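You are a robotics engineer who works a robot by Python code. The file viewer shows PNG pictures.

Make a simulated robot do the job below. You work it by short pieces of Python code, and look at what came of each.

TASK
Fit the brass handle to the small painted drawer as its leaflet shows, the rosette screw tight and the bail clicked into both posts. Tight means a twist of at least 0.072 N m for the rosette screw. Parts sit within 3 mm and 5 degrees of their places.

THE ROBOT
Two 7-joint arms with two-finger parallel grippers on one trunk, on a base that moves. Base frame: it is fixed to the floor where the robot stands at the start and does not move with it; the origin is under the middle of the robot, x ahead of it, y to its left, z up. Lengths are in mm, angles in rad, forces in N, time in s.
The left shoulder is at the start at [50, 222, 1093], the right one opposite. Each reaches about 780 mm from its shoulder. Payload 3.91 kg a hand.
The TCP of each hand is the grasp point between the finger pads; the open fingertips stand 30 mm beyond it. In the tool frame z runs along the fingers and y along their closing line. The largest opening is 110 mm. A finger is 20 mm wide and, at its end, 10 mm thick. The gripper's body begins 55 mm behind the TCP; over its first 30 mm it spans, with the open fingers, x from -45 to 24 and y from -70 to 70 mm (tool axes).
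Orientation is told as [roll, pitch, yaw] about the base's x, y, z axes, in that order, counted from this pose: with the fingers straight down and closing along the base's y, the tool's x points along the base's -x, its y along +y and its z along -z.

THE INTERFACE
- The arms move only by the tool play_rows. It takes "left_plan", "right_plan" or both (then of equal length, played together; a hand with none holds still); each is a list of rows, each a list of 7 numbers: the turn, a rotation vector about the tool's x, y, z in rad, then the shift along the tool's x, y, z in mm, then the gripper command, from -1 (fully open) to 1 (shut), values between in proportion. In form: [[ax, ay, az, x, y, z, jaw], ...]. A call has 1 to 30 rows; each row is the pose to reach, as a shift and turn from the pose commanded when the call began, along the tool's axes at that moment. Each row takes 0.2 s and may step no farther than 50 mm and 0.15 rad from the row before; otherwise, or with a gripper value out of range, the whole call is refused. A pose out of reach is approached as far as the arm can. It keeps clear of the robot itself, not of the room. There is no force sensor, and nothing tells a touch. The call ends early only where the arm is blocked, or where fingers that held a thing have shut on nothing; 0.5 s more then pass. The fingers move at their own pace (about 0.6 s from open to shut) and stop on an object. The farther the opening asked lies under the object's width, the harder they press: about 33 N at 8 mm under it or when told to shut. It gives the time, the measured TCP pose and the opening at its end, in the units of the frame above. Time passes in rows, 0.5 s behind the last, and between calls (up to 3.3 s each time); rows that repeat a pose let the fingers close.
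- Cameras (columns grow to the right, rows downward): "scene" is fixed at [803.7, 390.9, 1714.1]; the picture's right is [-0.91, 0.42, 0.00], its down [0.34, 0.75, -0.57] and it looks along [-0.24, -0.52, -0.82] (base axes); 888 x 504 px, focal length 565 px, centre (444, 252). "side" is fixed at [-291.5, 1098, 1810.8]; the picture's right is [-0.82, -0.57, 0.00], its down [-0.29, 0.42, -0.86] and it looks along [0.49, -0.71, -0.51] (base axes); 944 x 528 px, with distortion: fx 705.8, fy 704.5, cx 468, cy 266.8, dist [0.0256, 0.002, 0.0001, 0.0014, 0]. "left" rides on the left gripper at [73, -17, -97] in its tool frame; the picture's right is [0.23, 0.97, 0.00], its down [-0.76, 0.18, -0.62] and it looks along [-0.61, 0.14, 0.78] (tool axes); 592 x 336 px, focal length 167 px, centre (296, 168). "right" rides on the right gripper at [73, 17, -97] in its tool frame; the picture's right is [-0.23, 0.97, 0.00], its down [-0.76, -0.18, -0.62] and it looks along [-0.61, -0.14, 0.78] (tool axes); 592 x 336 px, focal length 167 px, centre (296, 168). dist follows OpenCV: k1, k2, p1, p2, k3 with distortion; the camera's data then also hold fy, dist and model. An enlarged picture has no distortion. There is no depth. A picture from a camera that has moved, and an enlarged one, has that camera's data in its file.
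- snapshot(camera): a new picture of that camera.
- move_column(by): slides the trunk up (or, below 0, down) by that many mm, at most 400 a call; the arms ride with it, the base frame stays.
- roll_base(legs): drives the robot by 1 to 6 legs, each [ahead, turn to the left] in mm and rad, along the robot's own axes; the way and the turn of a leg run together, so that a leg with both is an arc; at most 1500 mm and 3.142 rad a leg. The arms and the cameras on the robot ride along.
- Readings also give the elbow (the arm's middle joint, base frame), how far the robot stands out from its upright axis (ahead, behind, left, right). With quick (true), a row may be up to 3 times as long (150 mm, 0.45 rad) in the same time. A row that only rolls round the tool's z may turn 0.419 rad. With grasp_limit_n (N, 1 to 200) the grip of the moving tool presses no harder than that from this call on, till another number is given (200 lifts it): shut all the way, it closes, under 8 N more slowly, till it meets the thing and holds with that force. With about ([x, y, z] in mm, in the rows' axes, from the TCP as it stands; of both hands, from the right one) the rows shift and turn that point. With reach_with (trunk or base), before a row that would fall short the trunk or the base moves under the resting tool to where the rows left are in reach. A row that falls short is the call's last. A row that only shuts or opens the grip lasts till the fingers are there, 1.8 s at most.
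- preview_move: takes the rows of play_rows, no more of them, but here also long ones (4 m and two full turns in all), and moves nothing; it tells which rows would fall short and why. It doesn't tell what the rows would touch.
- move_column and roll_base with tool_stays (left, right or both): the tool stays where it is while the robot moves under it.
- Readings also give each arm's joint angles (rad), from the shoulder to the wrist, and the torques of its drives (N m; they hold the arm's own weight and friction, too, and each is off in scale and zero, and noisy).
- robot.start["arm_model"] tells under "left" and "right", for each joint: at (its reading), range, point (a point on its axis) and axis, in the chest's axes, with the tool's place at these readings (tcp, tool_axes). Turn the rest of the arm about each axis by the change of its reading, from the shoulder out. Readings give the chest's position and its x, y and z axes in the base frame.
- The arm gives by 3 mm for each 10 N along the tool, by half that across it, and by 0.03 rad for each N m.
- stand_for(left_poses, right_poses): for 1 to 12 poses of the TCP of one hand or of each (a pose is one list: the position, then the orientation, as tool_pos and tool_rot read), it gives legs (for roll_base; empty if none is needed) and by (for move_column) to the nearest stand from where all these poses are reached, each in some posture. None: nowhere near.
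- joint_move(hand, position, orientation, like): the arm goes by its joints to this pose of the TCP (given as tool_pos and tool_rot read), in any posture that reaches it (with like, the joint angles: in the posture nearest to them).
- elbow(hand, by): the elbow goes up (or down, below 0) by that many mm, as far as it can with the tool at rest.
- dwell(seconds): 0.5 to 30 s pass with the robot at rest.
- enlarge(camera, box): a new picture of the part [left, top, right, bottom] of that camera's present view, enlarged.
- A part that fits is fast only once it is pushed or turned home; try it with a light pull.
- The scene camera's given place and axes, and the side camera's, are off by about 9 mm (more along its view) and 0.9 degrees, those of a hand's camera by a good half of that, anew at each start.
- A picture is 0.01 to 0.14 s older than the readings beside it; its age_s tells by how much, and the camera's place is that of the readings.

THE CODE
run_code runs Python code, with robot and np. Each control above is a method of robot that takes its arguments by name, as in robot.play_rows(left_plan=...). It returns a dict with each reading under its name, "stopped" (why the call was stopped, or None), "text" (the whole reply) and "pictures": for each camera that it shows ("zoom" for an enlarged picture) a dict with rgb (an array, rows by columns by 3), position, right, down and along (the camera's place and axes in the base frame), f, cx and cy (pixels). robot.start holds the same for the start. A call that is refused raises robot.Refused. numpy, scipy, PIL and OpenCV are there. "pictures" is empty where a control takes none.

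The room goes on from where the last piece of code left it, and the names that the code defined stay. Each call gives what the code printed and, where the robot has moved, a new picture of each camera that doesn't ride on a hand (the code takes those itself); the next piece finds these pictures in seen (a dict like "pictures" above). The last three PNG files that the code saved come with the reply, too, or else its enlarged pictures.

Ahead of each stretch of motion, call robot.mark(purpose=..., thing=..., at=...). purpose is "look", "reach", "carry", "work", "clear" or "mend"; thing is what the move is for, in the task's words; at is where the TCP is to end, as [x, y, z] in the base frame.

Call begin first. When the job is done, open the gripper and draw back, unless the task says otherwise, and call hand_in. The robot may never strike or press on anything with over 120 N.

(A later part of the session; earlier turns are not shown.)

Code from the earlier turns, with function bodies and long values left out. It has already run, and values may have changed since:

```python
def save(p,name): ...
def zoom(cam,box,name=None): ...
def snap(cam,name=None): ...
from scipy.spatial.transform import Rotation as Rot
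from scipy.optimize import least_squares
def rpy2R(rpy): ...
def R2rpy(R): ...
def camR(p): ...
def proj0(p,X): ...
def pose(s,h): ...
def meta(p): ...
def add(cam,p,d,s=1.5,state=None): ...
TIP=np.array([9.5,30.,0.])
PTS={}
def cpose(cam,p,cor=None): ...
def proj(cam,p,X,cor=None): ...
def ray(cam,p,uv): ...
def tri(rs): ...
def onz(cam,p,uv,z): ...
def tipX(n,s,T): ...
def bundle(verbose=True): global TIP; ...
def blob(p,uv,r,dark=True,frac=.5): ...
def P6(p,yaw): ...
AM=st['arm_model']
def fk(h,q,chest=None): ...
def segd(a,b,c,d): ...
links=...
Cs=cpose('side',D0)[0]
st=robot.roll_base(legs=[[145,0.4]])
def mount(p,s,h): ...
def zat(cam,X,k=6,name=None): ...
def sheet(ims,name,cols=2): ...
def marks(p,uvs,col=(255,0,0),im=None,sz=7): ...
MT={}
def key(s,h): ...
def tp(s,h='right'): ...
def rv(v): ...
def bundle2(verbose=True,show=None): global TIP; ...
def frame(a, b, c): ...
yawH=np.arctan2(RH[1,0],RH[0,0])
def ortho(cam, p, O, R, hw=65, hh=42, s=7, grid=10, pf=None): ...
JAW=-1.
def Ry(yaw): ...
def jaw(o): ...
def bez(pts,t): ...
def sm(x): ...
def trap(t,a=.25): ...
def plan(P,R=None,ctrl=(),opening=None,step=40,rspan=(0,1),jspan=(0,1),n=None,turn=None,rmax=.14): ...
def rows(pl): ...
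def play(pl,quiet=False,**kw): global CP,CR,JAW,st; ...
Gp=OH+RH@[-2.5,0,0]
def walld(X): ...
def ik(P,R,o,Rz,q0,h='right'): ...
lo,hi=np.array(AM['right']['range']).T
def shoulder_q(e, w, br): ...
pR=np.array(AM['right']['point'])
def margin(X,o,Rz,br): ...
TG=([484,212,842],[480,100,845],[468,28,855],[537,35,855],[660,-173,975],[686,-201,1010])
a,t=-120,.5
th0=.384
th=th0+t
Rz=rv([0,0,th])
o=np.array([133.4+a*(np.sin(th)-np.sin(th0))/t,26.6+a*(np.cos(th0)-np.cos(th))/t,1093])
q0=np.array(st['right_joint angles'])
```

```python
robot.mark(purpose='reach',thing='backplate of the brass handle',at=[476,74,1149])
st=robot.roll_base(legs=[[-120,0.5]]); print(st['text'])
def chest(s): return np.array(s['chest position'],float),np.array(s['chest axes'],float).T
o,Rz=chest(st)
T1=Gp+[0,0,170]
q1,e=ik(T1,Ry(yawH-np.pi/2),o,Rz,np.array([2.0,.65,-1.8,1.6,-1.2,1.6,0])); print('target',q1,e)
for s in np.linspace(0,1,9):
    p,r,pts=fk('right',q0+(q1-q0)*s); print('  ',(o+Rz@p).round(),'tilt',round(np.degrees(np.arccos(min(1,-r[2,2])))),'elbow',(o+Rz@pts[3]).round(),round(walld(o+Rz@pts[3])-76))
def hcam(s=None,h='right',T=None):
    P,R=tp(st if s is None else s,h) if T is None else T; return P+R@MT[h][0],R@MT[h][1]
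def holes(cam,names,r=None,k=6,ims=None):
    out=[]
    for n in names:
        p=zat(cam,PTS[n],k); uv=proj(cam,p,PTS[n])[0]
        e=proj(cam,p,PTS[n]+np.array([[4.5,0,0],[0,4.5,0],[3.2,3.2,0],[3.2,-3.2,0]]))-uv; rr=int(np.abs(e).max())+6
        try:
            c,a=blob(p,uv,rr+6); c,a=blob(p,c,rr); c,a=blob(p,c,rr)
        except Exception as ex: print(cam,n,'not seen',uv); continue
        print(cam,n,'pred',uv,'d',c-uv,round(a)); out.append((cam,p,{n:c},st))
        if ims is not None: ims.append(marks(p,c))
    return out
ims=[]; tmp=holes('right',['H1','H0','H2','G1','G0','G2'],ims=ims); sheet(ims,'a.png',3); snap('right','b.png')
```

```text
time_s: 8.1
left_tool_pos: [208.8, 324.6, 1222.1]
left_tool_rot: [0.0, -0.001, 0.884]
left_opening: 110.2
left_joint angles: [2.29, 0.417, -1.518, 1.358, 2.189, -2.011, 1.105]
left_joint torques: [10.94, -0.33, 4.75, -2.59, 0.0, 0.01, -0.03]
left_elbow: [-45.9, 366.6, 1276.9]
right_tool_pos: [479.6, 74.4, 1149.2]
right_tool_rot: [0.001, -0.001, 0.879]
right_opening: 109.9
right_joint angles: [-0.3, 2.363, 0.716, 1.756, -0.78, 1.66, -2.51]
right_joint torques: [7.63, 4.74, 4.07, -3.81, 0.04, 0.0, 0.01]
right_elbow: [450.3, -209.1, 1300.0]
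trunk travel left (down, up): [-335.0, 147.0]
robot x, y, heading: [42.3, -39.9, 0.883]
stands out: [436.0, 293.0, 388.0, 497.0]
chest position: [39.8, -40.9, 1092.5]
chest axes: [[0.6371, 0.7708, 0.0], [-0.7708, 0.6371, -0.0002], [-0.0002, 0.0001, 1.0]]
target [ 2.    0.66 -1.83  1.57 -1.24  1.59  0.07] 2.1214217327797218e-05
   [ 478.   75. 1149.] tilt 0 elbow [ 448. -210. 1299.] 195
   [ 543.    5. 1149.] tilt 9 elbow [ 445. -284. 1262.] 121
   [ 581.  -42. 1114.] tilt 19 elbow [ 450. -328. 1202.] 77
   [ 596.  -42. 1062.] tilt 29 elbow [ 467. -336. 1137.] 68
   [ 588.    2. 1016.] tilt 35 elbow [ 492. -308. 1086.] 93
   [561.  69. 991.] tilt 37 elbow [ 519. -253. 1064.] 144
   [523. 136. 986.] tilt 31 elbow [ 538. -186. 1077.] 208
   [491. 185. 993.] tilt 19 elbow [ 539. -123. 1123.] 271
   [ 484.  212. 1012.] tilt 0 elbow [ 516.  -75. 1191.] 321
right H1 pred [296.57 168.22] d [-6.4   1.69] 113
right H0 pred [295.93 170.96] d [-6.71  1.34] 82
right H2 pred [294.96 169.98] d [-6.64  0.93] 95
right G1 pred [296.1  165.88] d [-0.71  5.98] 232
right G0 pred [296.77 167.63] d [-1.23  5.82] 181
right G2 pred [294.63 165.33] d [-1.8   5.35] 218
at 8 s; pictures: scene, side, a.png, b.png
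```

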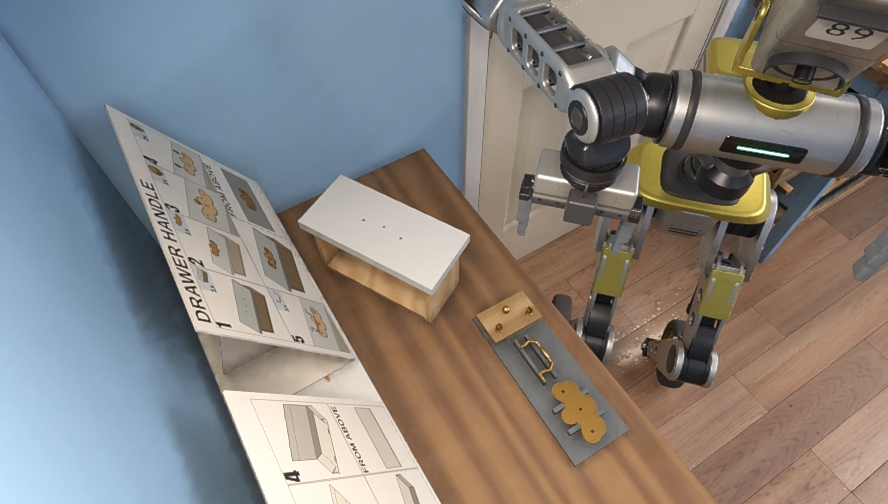

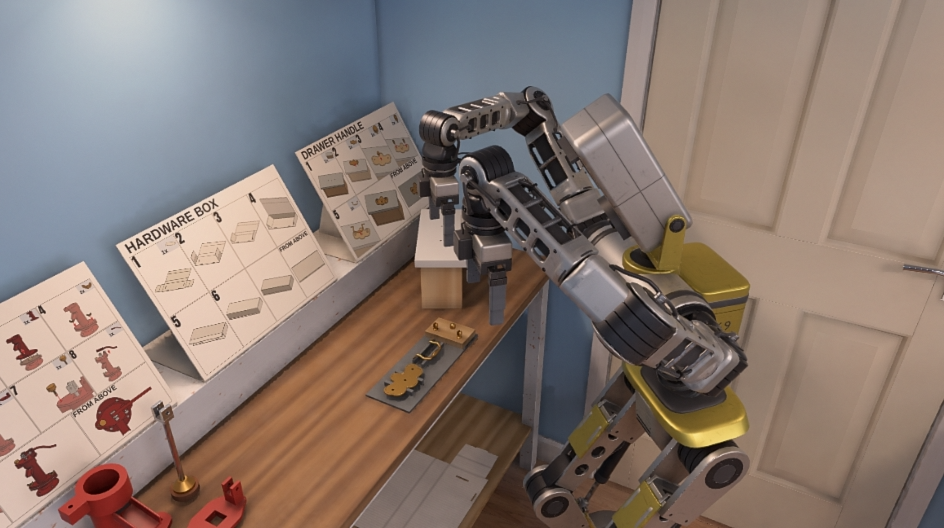

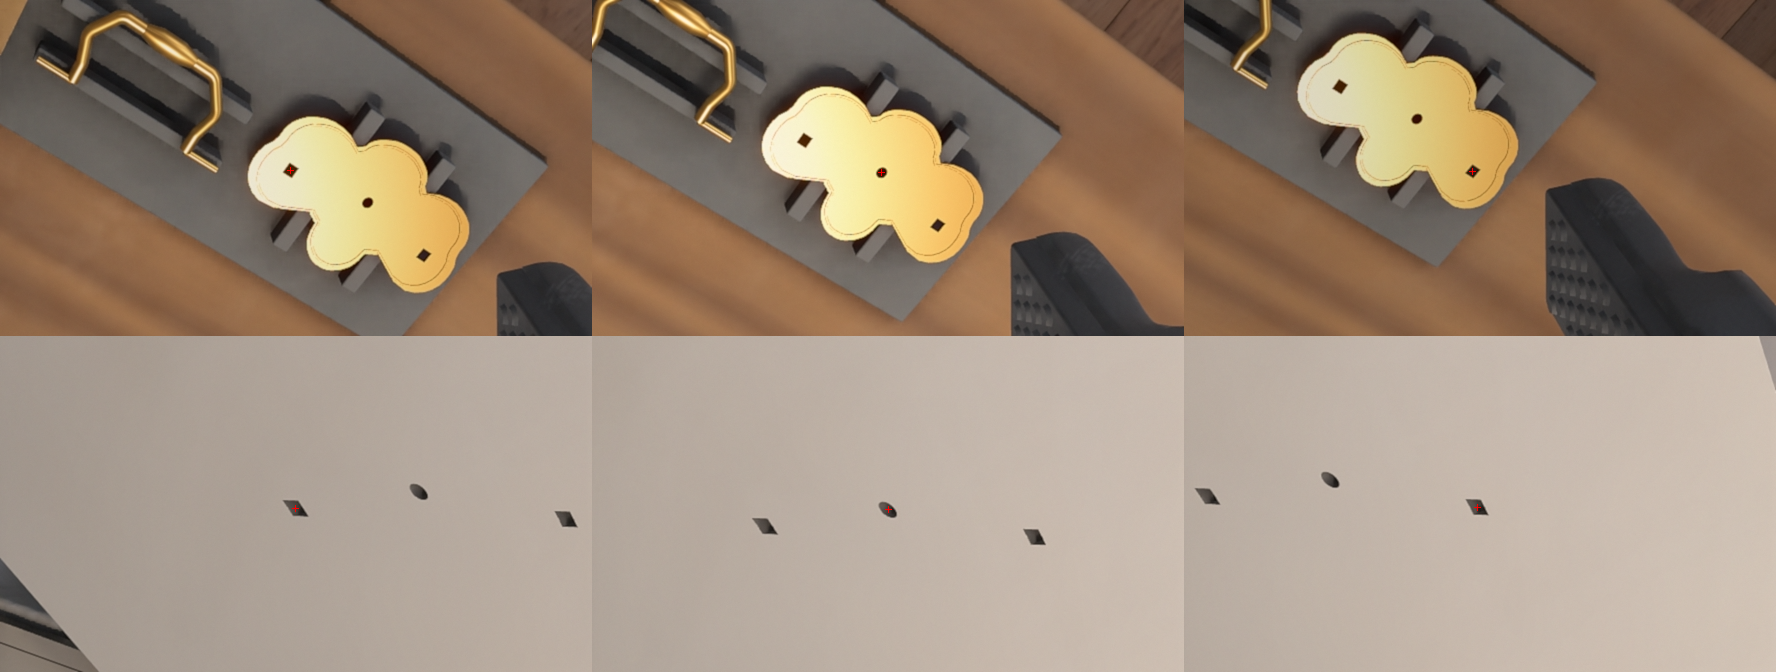

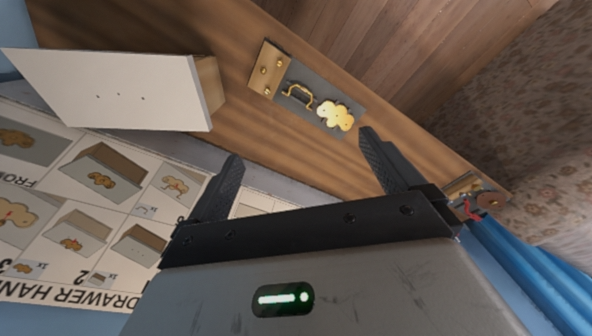

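```python
for c,p,d,s in tmp: add(c,p,d,.5,s)
bundle2(show='GH')
sheet([zoom('right',[50,135,155,210]),zoom('right',[0,115,80,175]),zoom('right',[150,155,225,215]),zoom('right',[0,185,90,245])],'a.png')
zoom('side',[362,180,412,228],'b.png'); zoom('side',[396,166,440,208],'c.png')
```

```text
mount [  74.83  -18.24 -103.9 ] [  81.22   17.58 -101.07] [0.62 0.39 0.73] tip [ 9.65 30.07  0.26]
(0.0, 'left') vs reading [-0.77  0.81  0.28] [ 0.   -0.32 -0.18] vs pic [0.73 0.86 0.17] [-1.01  0.57  0.61]
(0.0, 'right') vs reading [-0.14 -1.94 -1.09] [ 0.09  0.25 -0.06] vs pic [-0.18 -1.38 -1.48] [-0.6   0.28  0.82]
(6.0, 'right') vs reading [ 0.14  0.64 -0.03] [-0.05  0.17  0.44] vs pic [ 0.39  0.4  -0.43] [-0.32 -0.33  0.51]
(6.0, 'left') vs reading [ 1.12 -0.45  0.03] [ 0.41  0.29 -0.33] vs pic [-0.73 -0.86 -0.17] [ 1.01 -0.57 -0.61]
(8.1, 'right') vs reading [-0.91  0.68  0.91] [-0.45 -0.41  0.05] vs pic [-0.21  0.98  1.91] [ 0.93  0.05 -1.34]
G0 [ 659.19 -172.62  945.65] [0.99 0.75 1.09]
G1 [ 685.81 -200.53  945.67] [1.06 0.83 1.11]
G2 [ 642.45 -137.98  945.66] [0.93 0.67 1.07]
H0 [480.36 211.79 816.03] [0.94 0.75 1.36]
H1 [490.38 174.47 816.08] [0.92 0.7  1.35]
H2 [482.31 250.36 816.  ] [0.98 0.82 1.37]
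rms 0.4689697191038268
at 8 s; pictures: a.png, b.png, c.png
```

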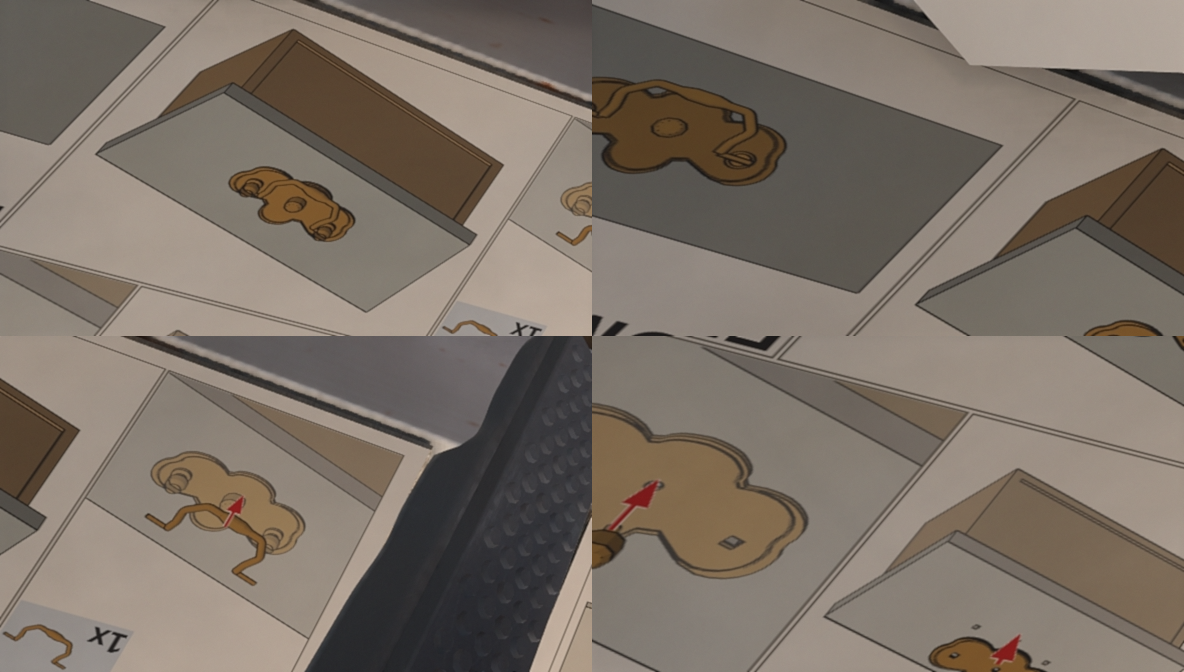

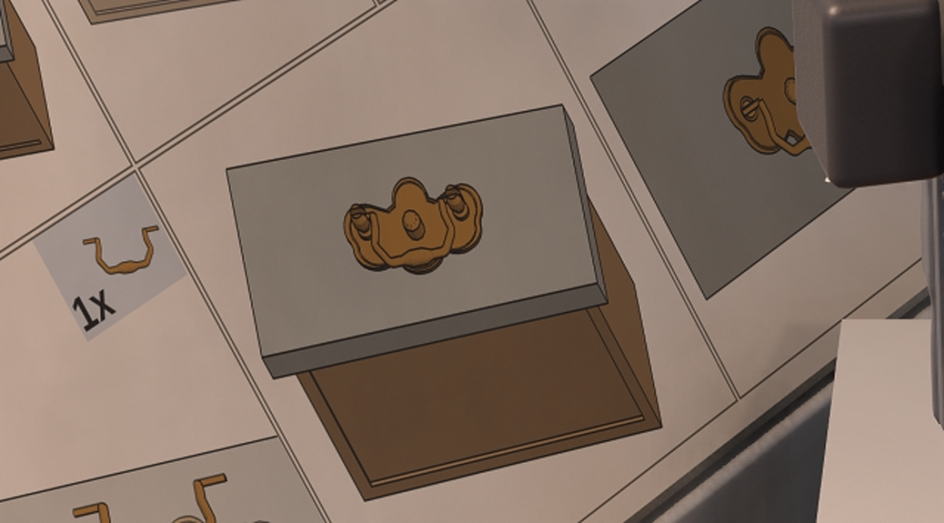

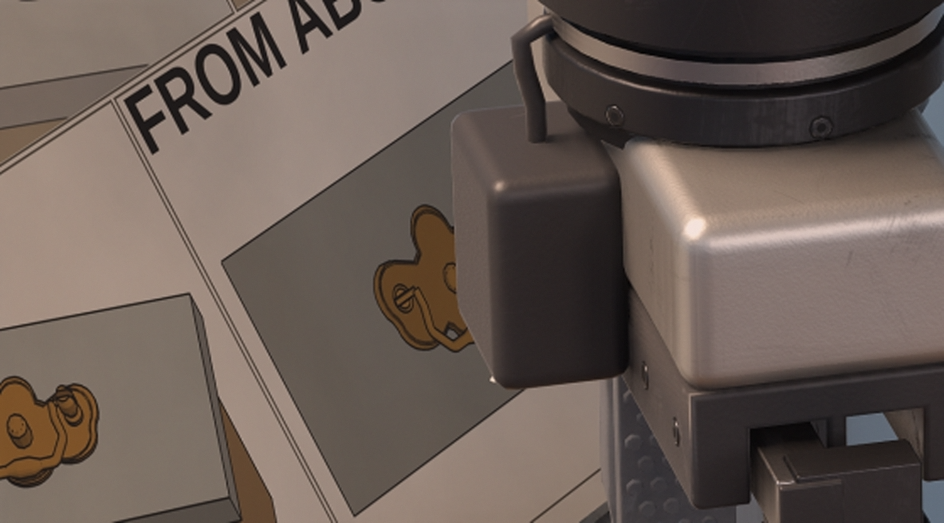

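```python
OH,RH=frame(PTS['H1'],PTS['H2'],PTS['H0']); yawH=np.arctan2(RH[1,0],RH[0,0])
Gp=OH+RH@[-2.5,0,0]; Gp[2]=842.
T1=np.array([Gp[0],Gp[1],1045.])
q1,e=ik(T1,Ry(yawH-np.pi/2),o,Rz,np.array([2.0,.65,-1.8,1.6,-1.2,1.6,0])); print(q1)
robot.mark(purpose='reach',thing='backplate of the brass handle',at=list(map(float,Gp)))
st=robot.joint_move(hand='right',position=list(map(float,T1)),orientation=[0,0,float(yawH-np.pi/2)],like=list(map(float,q1))); print(st['text'])
CP,CR=T1.copy(),Ry(yawH-np.pi/2)
ims=[]; tmp=holes('right',['H1','H0','H2'],ims=ims); sheet(ims+[snap('right')],'a.png',2)
```

```text
[ 2.05  0.64 -1.8   1.52 -1.2   1.65  0.05]
time_s: 13.1
left_tool_pos: [208.7, 324.3, 1222.1]
left_tool_rot: [0.0, -0.001, 0.884]
left_opening: 110.2
left_joint angles: [2.288, 0.417, -1.517, 1.36, 2.189, -2.011, 1.105]
left_joint torques: [10.56, 0.41, 4.7, -2.03, 0.0, -0.02, 0.01]
left_elbow: [-45.9, 366.6, 1276.9]
right_tool_pos: [484.1, 212.9, 1045.7]
right_tool_rot: [-0.004, 0.001, -1.462]
right_opening: 109.9
right_joint angles: [2.019, 0.641, -1.761, 1.513, -1.215, 1.672, 0.059]
right_joint torques: [11.53, -0.72, 5.55, -1.4, -0.07, -0.04, -0.05]
right_elbow: [515.1, -72.2, 1199.2]
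trunk travel left (down, up): [-335.0, 147.0]
robot x, y, heading: [42.2, -40.1, 0.883]
stands out: [568.0, 293.0, 388.0, 452.0]
chest position: [39.7, -41.2, 1092.9]
chest axes: [[0.6368, 0.771, 0.0], [-0.771, 0.6368, 0.0], [0.0, 0.0, 1.0]]
right H1 pred [294.7  166.95] d [-8.79  0.55] 199
right H0 pred [296.17 166.8 ] d [-9.22  1.12] 192
right H2 pred [295.61 168.24] d [-9.8   1.64] 325
at 13 s; pictures: scene, side, a.png
```

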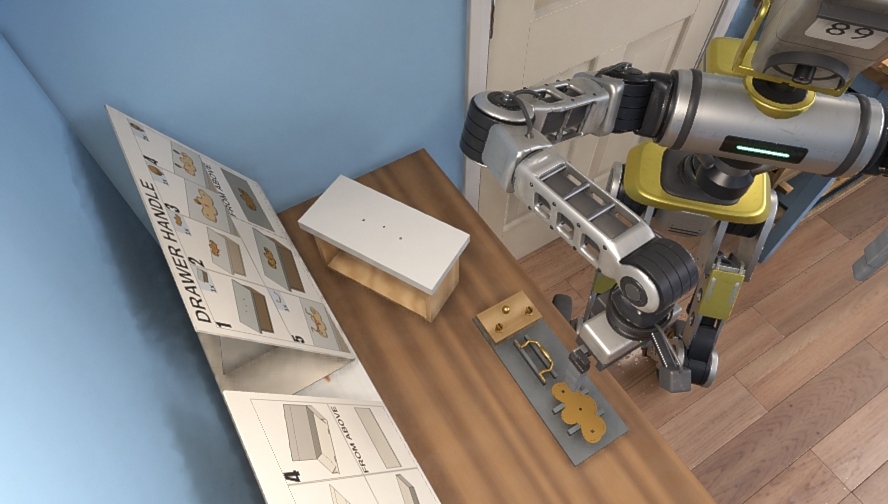

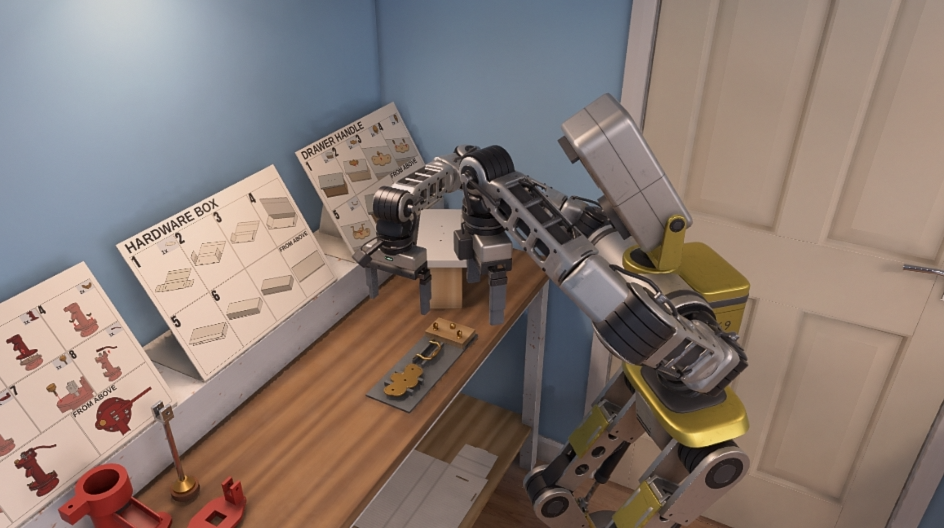

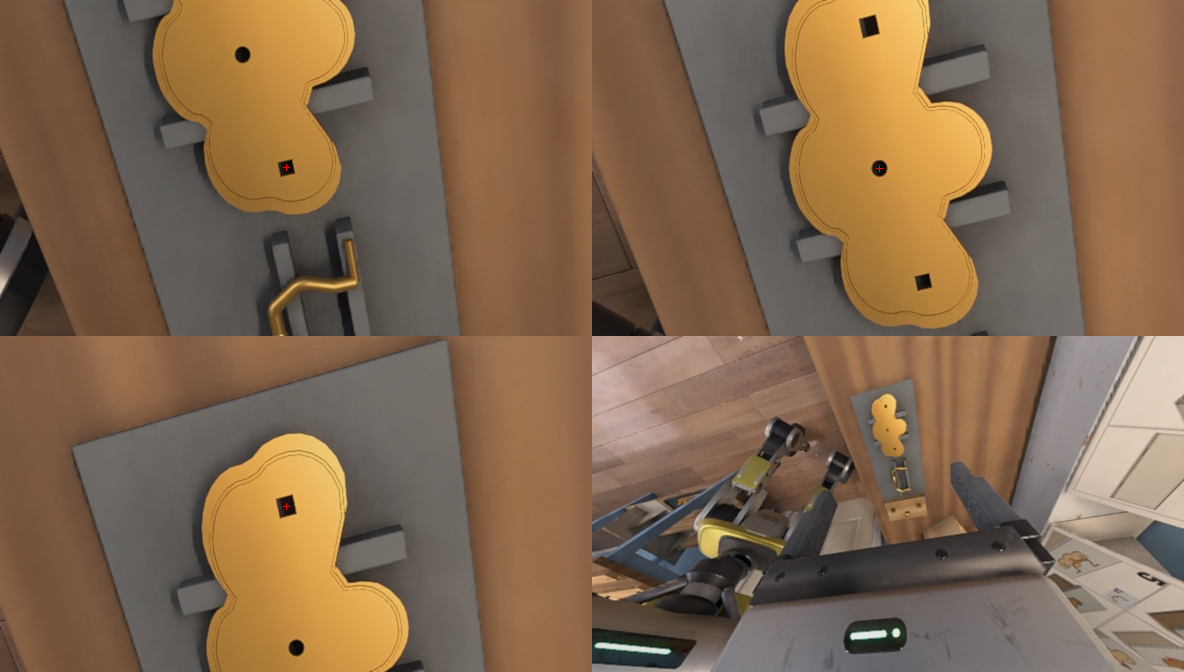

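```python
for c,p,d,s in tmp: add(c,p,d,.5,s)
bundle2(verbose=False)
OH,RH=frame(PTS['H1'],PTS['H2'],PTS['H0']); yawH=np.arctan2(RH[1,0],RH[0,0]); Gp=OH+RH@[-2.5,0,26.0]; print(Gp)
play(plan(Gp+[0,0,14],Ry(yawH-np.pi/2),opening=76))
ims=[]; tmp=holes('right',['H1','H0','H2'],ims=ims); sheet(ims+[snap('right')],'a.png',2)
def hproj(p,X,s=None,T=None):
    C,R=hcam(s,'right',T); c=(np.atleast_2d(X)-C)@R; return np.stack([p['cx']+p['f']*c[:,0]/c[:,2],p['cy']+p['f']*c[:,1]/c[:,2]],1)
def tipsW(s=None,T=None):
    s=st if s is None else s; P,R=tp(s) if T is None else T
    return {'T:right:%d,%d'%(a,b):P+R@np.array([a*TIP[0],b*(s['right_opening']/2+TIP[2]),TIP[1]]) for b in(-1,1) for a in(1,-1)}
W=tipsW(); Wv=np.array(list(W.values()))
f1=zat('right',Wv[:2].mean(0)); f2=zat('right',Wv[2:].mean(0)); f3=zat('scene',Wv.mean(0),9); f4=zat('side',Wv.mean(0),12)
print(list(W)); print(hproj(f1,Wv[:2]),hproj(f2,Wv[2:]),proj('scene',f3,Wv),proj('side',f4,Wv))
sheet([f1,f2],'b.png'); sheet([f3,f4],'c.png',1)
```

```text
[484.28 211.72 842.36]
t 15.1 pos [484.6 212.7 855.2] yaw -83.9 err [ 0.32  0.98 -1.16] [-1.2   1.88  0.84] open 75.0 
  q [1.707, 0.663, -1.918, 1.618, -1.47, 1.307, 0.124] tau [12.66, -0.75, 5.88, -0.58, 0.04, 0.04, 0.01] elbow [528.9, -61.8, 1116.8] chest [40.3, -41.8, 1091.6]
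right H1 pred [295.18 170.35] d [-14.84   4.1 ] 553
right H0 pred [297.56 165.13] d [-17.14   4.79] 599
right H2 pred [295.4  170.54] d [-19.7    5.99] 1311
['T:right:1,-1', 'T:right:-1,-1', 'T:right:1,1', 'T:right:-1,1']
[[254.79 118.3 ]
 [299.14 214.71]] [[269.32 115.21]
 [279.45 226.22]] [[642.66 190.61]
 [573.81 101.64]
 [307.33 407.44]
 [240.34 314.14]] [[624.   365.77]
 [681.61 302.81]
 [269.41 232.3 ]
 [329.21 171.86]]
at 15 s; pictures: scene, side, a.png, b.png, c.png
```

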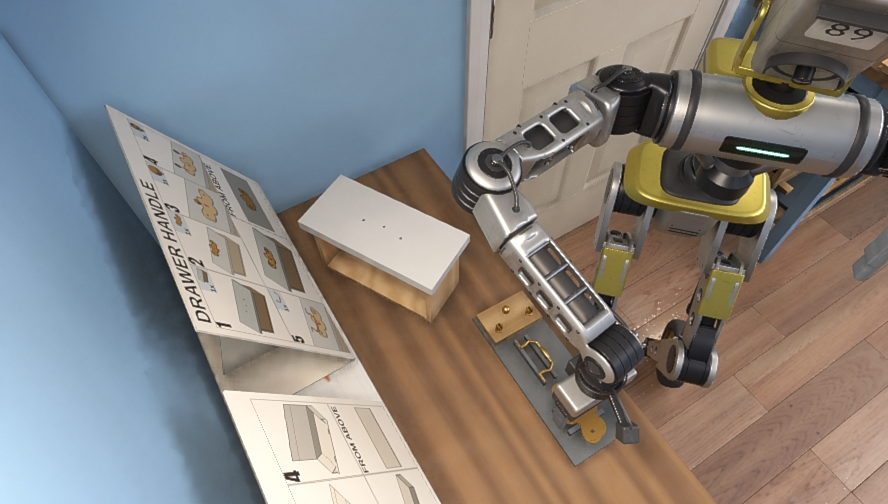

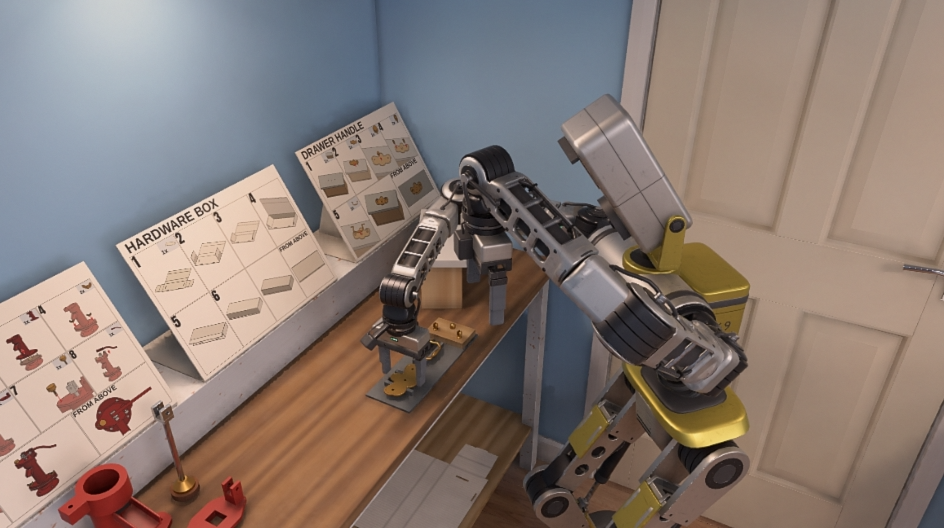

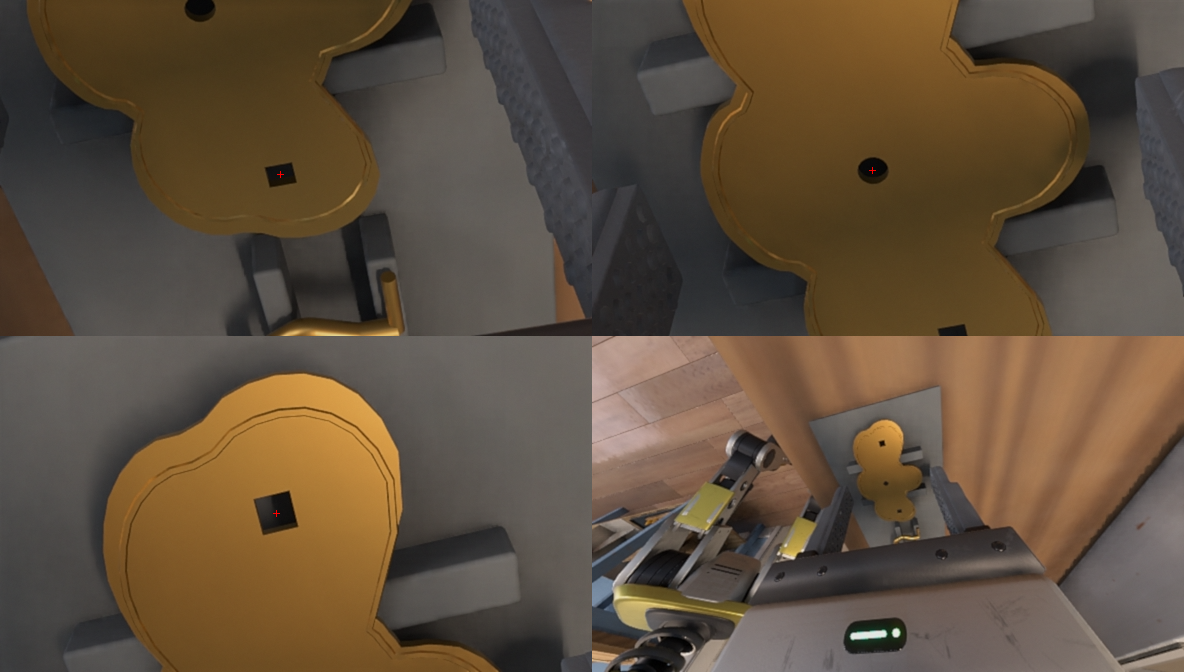

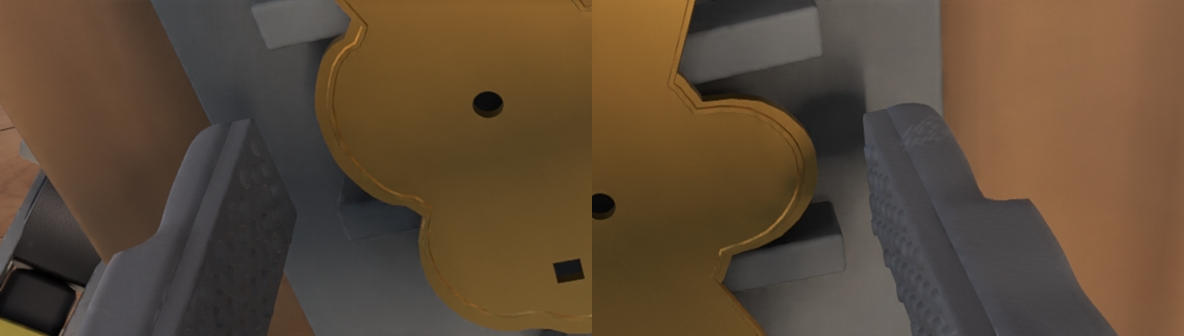

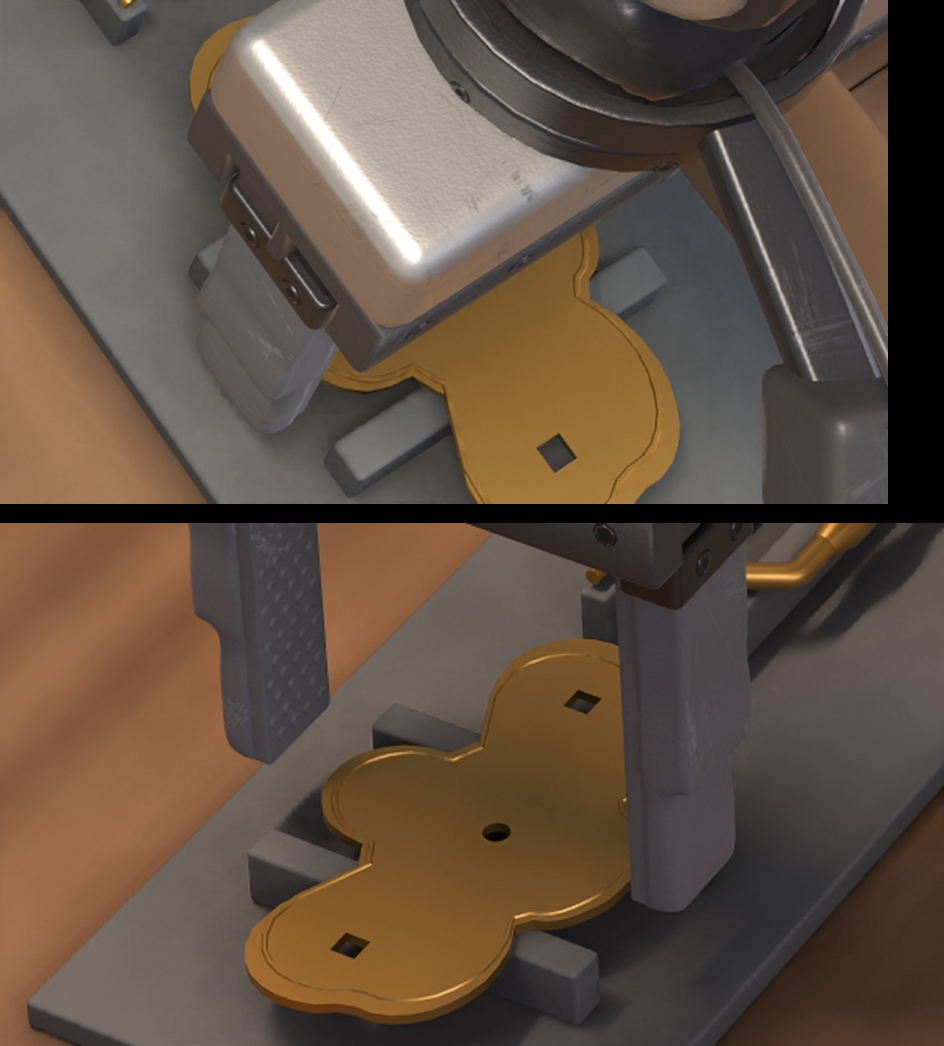

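```python
st['right_opening']=76.0
for c,p,d,s in tmp: add(c,p,d,.6,s)
add('right',f1,{'T:right:1,-1':(250,119),'T:right:-1,-1':(297,215)},1.5,st); add('right',f2,{'T:right:1,1':(272,114)},1.5,st)
add('side',f4,{'T:right:1,1':(272,240),'T:right:-1,1':(330,182),'T:right:1,-1':(631,374)},2,st)
add('side',f4,{n:blob(f4,proj('side',f4,PTS[n])[0],26)[0] for n in('H1','H0','H2')},.8)
bundle2(show='GH')
OH,RH=frame(PTS['H1'],PTS['H2'],PTS['H0']); yawH=np.arctan2(RH[1,0],RH[0,0]); Gp=OH+RH@[-2.5,0,26.0]; print(Gp,np.degrees(yawH),tp(st)[0],CP,R2rpy(tp(st)[1]))
```

```text
mount [  75.41  -18.13 -104.03] [  81.89   17.97 -101.62] [0.4  0.29 0.53] tip [ 9.67 30.07  0.41]
(0.0, 'left') vs reading [-0.4   0.76  0.17] [-0.01 -0.25  0.05] vs pic [0.59 1.15 0.47] [-0.85  0.62  0.56]
(0.0, 'right') vs reading [ 0.53 -1.81 -1.33] [0.12 0.64 0.04] vs pic [-0.   -1.26 -1.41] [-1.65  0.05  1.02]
(6.0, 'right') vs reading [ 0.39  0.71 -0.28] [-0.03  0.12  0.7 ] vs pic [ 0.33  0.23 -0.58] [-1.78 -0.42  0.64]
(6.0, 'left') vs reading [ 0.65 -0.59  0.02] [ 0.57 -0.02 -0.27] vs pic [-0.59 -1.15 -0.47] [ 0.85 -0.62 -0.56]
(8.1, 'right') vs reading [-1.31  0.11  0.87] [-0.09 -0.41  0.09] vs pic [-0.52  0.22  1.01] [-0.61 -0.   -0.87]
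(13.1, 'right') vs reading [ 0.41  0.37 -0.14] [-0.35  0.31 -0.34] vs pic [ 0.1   1.28 -0.01] [ 1.68  0.54 -0.95]
(15.1, 'right') vs reading [-0.37  0.3   0.76] [-0.17 -0.34 -0.29] vs pic [ 0.1  -0.47  0.99] [ 2.35 -0.17  0.17]
G0 [ 658.84 -172.6   947.13] [0.64 0.62 0.73]
G1 [ 685.37 -200.53  947.18] [0.71 0.69 0.75]
G2 [ 642.17 -137.98  947.13] [0.59 0.56 0.71]
H0 [481.14 211.48 817.86] [0.44 0.42 0.69]
H1 [491.08 174.24 817.91] [0.43 0.41 0.68]
H2 [483.21 249.95 817.91] [0.46 0.44 0.7 ]
rms 0.4867069039581425
[484.66 211.84 843.91] 5.934429423199431 [484.43 212.36 854.91] [484.28 211.72 856.36] [-0.   -0.   -1.46]
at 15 s; pictures: none, as the robot has not moved
```

```python
def togo(P,R,T=None):
    Pa,Ra=tp(st) if T is None else T; return CP+(np.array(P)-Pa), R@Ra.T@CR
Pt,Rt=togo(Gp,Ry(yawH-np.pi/2))
pl=plan(Pt,Rt,n=2); pl+=[(Pt,Rt,JAW),(Pt,Rt,1.)]
play(pl,grasp_limit_n=25)
ims=[]; tmp=holes('right',['H1','H0','H2'],ims=ims)
W=tipsW(); Wv=np.array(list(W.values()))
f1=zat('right',Wv[:2].mean(0)); f2=zat('right',Wv[2:].mean(0)); f4=zat('side',Wv.mean(0),12,'c.png'); sheet([f1,f2],'b.png')
print({n:blob(f4,proj('side',f4,PTS[n])[0],26)[0]-proj('side',f4,PTS[n])[0] for n in('H0','H2')})
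```

```text
t 16.9 pos [484.2 210.4 845.2] yaw -84.1 err [-0.31 -0.8  -0.17] [2.51 1.6  0.83] open 61.0 
  q [1.689, 0.667, -1.925, 1.625, -1.491, 1.283, 0.138] tau [12.49, -0.66, 5.69, -0.58, 0.0, 0.04, 0.0] elbow [530.6, -64.3, 1117.5] chest [40.4, -41.8, 1091.6]
right H1 pred [296.88 170.72] d [-17.19   2.45] 599
right H0 pred [297.79 168.67] d [-20.61   1.22] 647
right H2 pred [296.46 166.92] d [-24.8   -1.36] 1494
{'H0': array([3.25, 0.81]), 'H2': array([2.78, 1.04])}
at 17 s; pictures: scene, side, c.png, b.png
```

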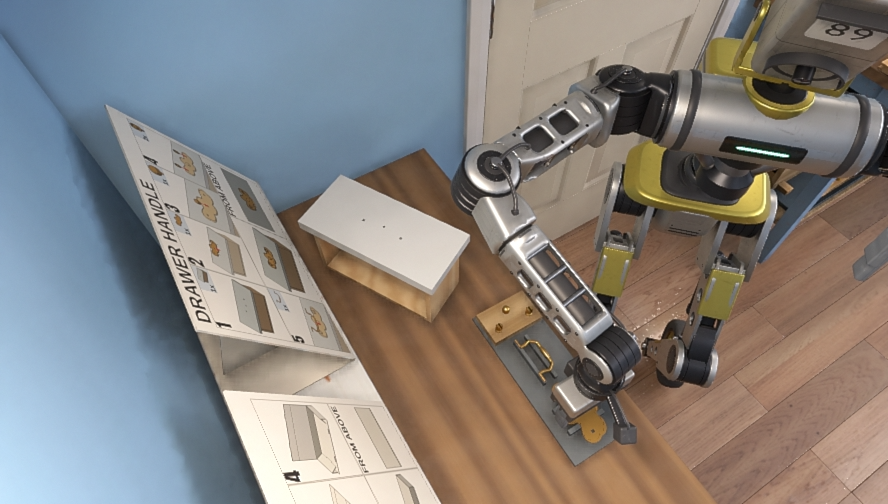

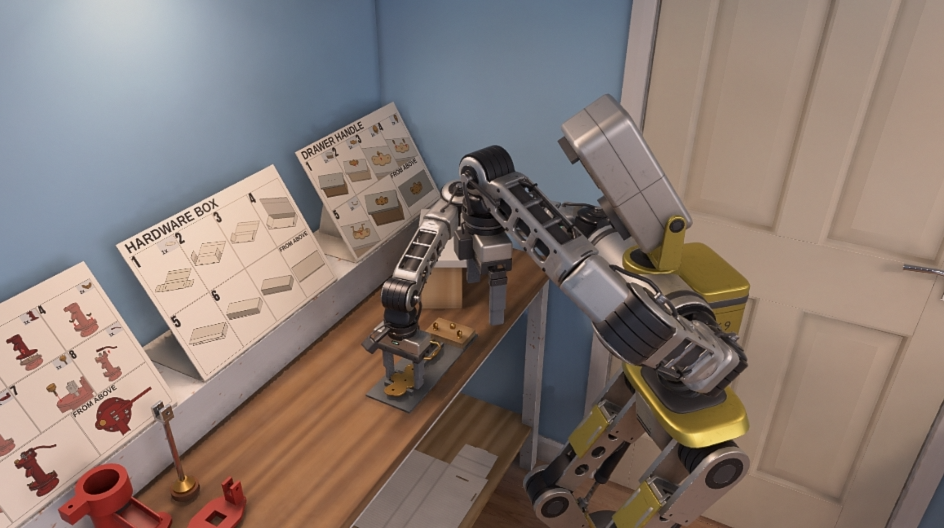

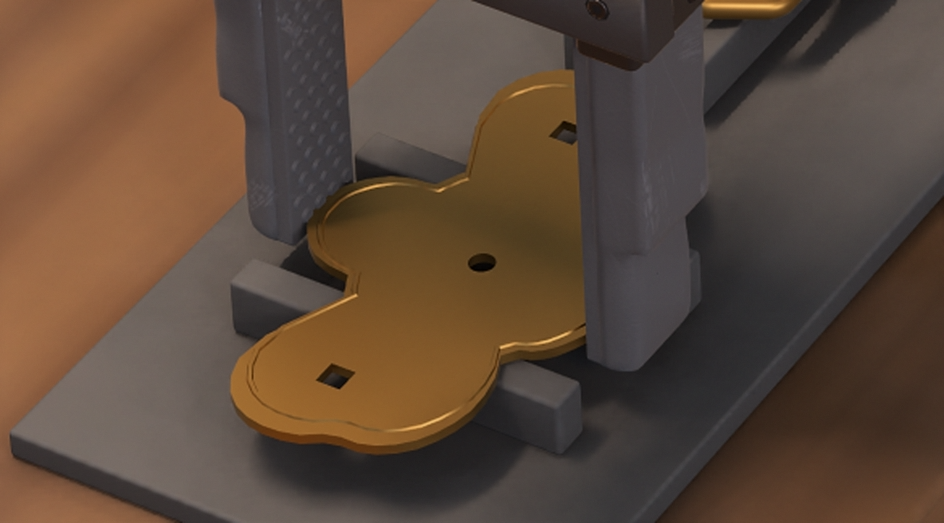

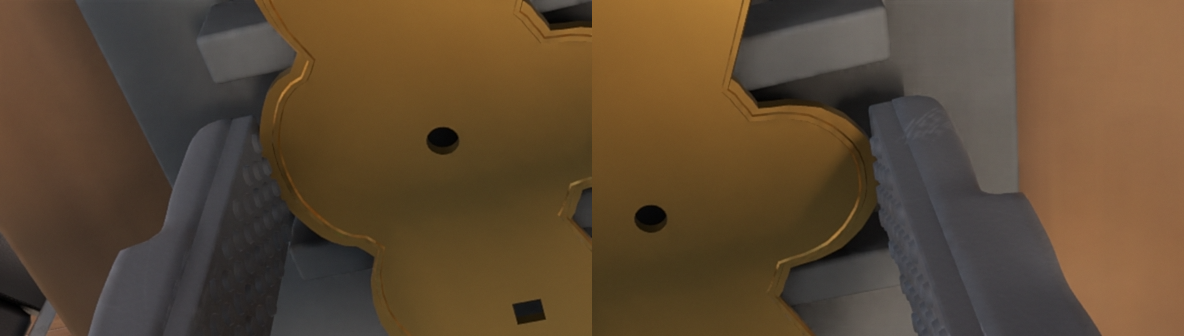

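```python
PLOC={'H1':np.array([0,-38.05,0]),'H0':np.array([-6.,0,0]),'H2':np.array([0,38.05,0])}
I4=(np.zeros(3),np.eye(3))
def fit_level(tmp):
    def f(x): return np.concatenate([hproj(p,x[:3]+rv([0,0,x[3]])@PLOC[n])[0]-uv for c,p,d,s in tmp for n,uv in d.items()])
    s=least_squares(f,np.r_[OH,yawH]); print('res',s.fun); return s.x
x=fit_level(tmp); P,R=tp(st); HO,HR=R.T@(x[:3]-P),R.T@rv([0,0,x[3]]); print(x,'in tool',HO,HR)
held0=tmp
OG,RG=frame(PTS['G1'],PTS['G2'],PTS['G0']); yawG=np.arctan2(RG[1,0],RG[0,0])
Rt=RG@HR.T; Pplace=OG+[0,0,3.0]-Rt@HO; print(Pplace,R2rpy(Rt))
pl=plan(Pplace+[0,0,8],Rt,ctrl=[CP+[0,0,150],CP+[10,-40,230],Pplace+[-40,100,70],Pplace+[0,0,70]],rspan=(.15,.85),step=36)
print(len(pl),np.array([p for p,_,_ in pl]).round())
print(robot.preview_move(right_plan=rows(pl))['text'])
```

```text
res [-0.12 -0.1   0.19  0.17 -0.07 -0.07]
[486.66 211.27 818.31   0.1 ] in tool [ 0.51  2.51 26.89] [[ 0.  1.  0.]
 [ 1. -0.  0.]
 [ 0.  0. -1.]]
[ 662.03 -171.21  977.04] [ 0.    0.   -0.97]
21 [[ 485.  211.  849.]
 [ 485.  211.  859.]
 [ 485.  210.  876.]
 [ 486.  208.  900.]
 [ 488.  202.  930.]
 [ 494.  188.  962.]
 [ 503.  167.  989.]
 [ 516.  140. 1009.]
 [ 530.  110. 1023.]
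 [ 545.   79. 1033.]
 [ 560.   47. 1039.]
 [ 575.   15. 1042.]
 [ 591.  -18. 1043.]
 [ 606.  -50. 1042.]
 [ 622.  -82. 1039.]
 [ 636. -114. 1033.]
 [ 649. -141. 1024.]
 [ 657. -160. 1012.]
 [ 661. -169.  998.]
 [ 662. -171.  988.]
 [ 662. -171.  985.]]
every row is in reach
at 17 s; pictures: scene, side
```

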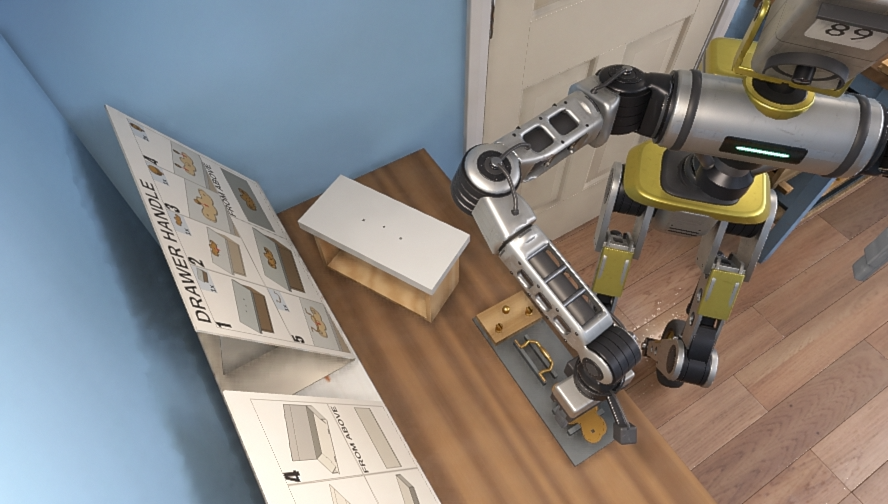

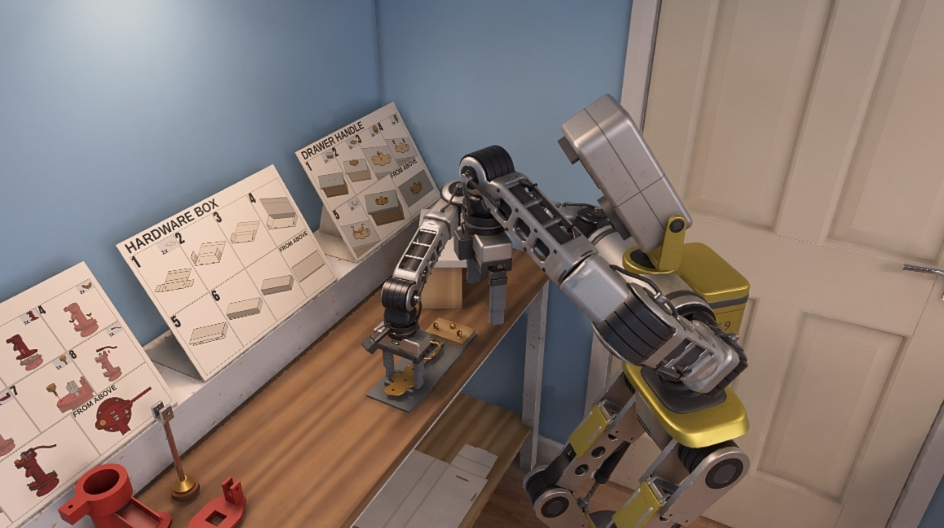

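```python
robot.mark(purpose='carry',thing='backplate of the brass handle',at=list(map(float,Pplace)))
play(pl)
def see_plate(O,Rp,cams=('right','scene','side'),names=('H1','H0','H2')):
    out=[];ims={}
    for cam in cams:
        if cam!='right': p=zat(cam,O,9 if cam=='scene' else 12); ims[cam]=p
        for n in names:
            X=O+Rp@PLOC[n]
            if cam=='right': p=zat(cam,X); ims[n]=p
            pf=(lambda X:hproj(p,X)) if cam=='right' else (lambda X:proj(cam,p,X))
            uv=pf(X)[0]; rr=int(np.abs(pf(X+np.array([[2.6,2.6,0],[2.6,-2.6,0]])@Rp.T)-uv).max())+5
            c,a=blob(p,uv,rr+8); c,a=blob(p,c,rr); c,a=blob(p,c,rr); print(cam,n,c,'d',c-uv,round(a)); out.append((cam,p,n,c))
    return out,ims
P,R=tp(st); ob,ims=see_plate(P+R@HO,R@HR)
sheet([marks(ims[n],[c for cam,p,m,c in ob if cam=='right' and m==n]) for n in PLOC]+[snap('right')],'a.png')
for cam,fn in(('scene','b.png'),('side','c.png')): sheet([marks(ims[cam],[c for k,p,m,c in ob if k==cam])],fn,1)
```

```text
t 21.6 pos [ 662.7 -171.4  983.9] yaw -55.5 err [ 0.67 -0.19 -1.14] [-3.09  2.73 -1.27] open 61.1 
  q [2.159, 1.73, -1.796, 1.642, -1.634, 1.934, -1.379] tau [3.34, -8.08, 5.5, 0.18, 0.1, -0.12, 0.03] elbow [459.5, -347.7, 1075.3] chest [41.2, -40.6, 1093.4]
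right H1 [285.33 164.2 ] d [-0.24 -2.98] 395
right H0 [285.09 162.  ] d [ 1.72 -2.05] 415
right H2 [286.14 163.23] d [ 5.51 -2.23] 896
scene H1 [252.64 169.1 ] d [-24.8    0.66] 782
scene H0 [460.44 225.83] d [-1.09 -1.59] 390
scene H2 [614.5  328.08] d [ 0.83 -4.61] 313
side H1 [477.15 174.39] d [-0.15 -0.08] 229
side H0 [499.48 257.43] d [-0.06 -0.49] 186
side H2 [465.18 347.68] d [-0.29  3.16] 78
at 22 s; pictures: scene, side, a.png, b.png, c.png
```

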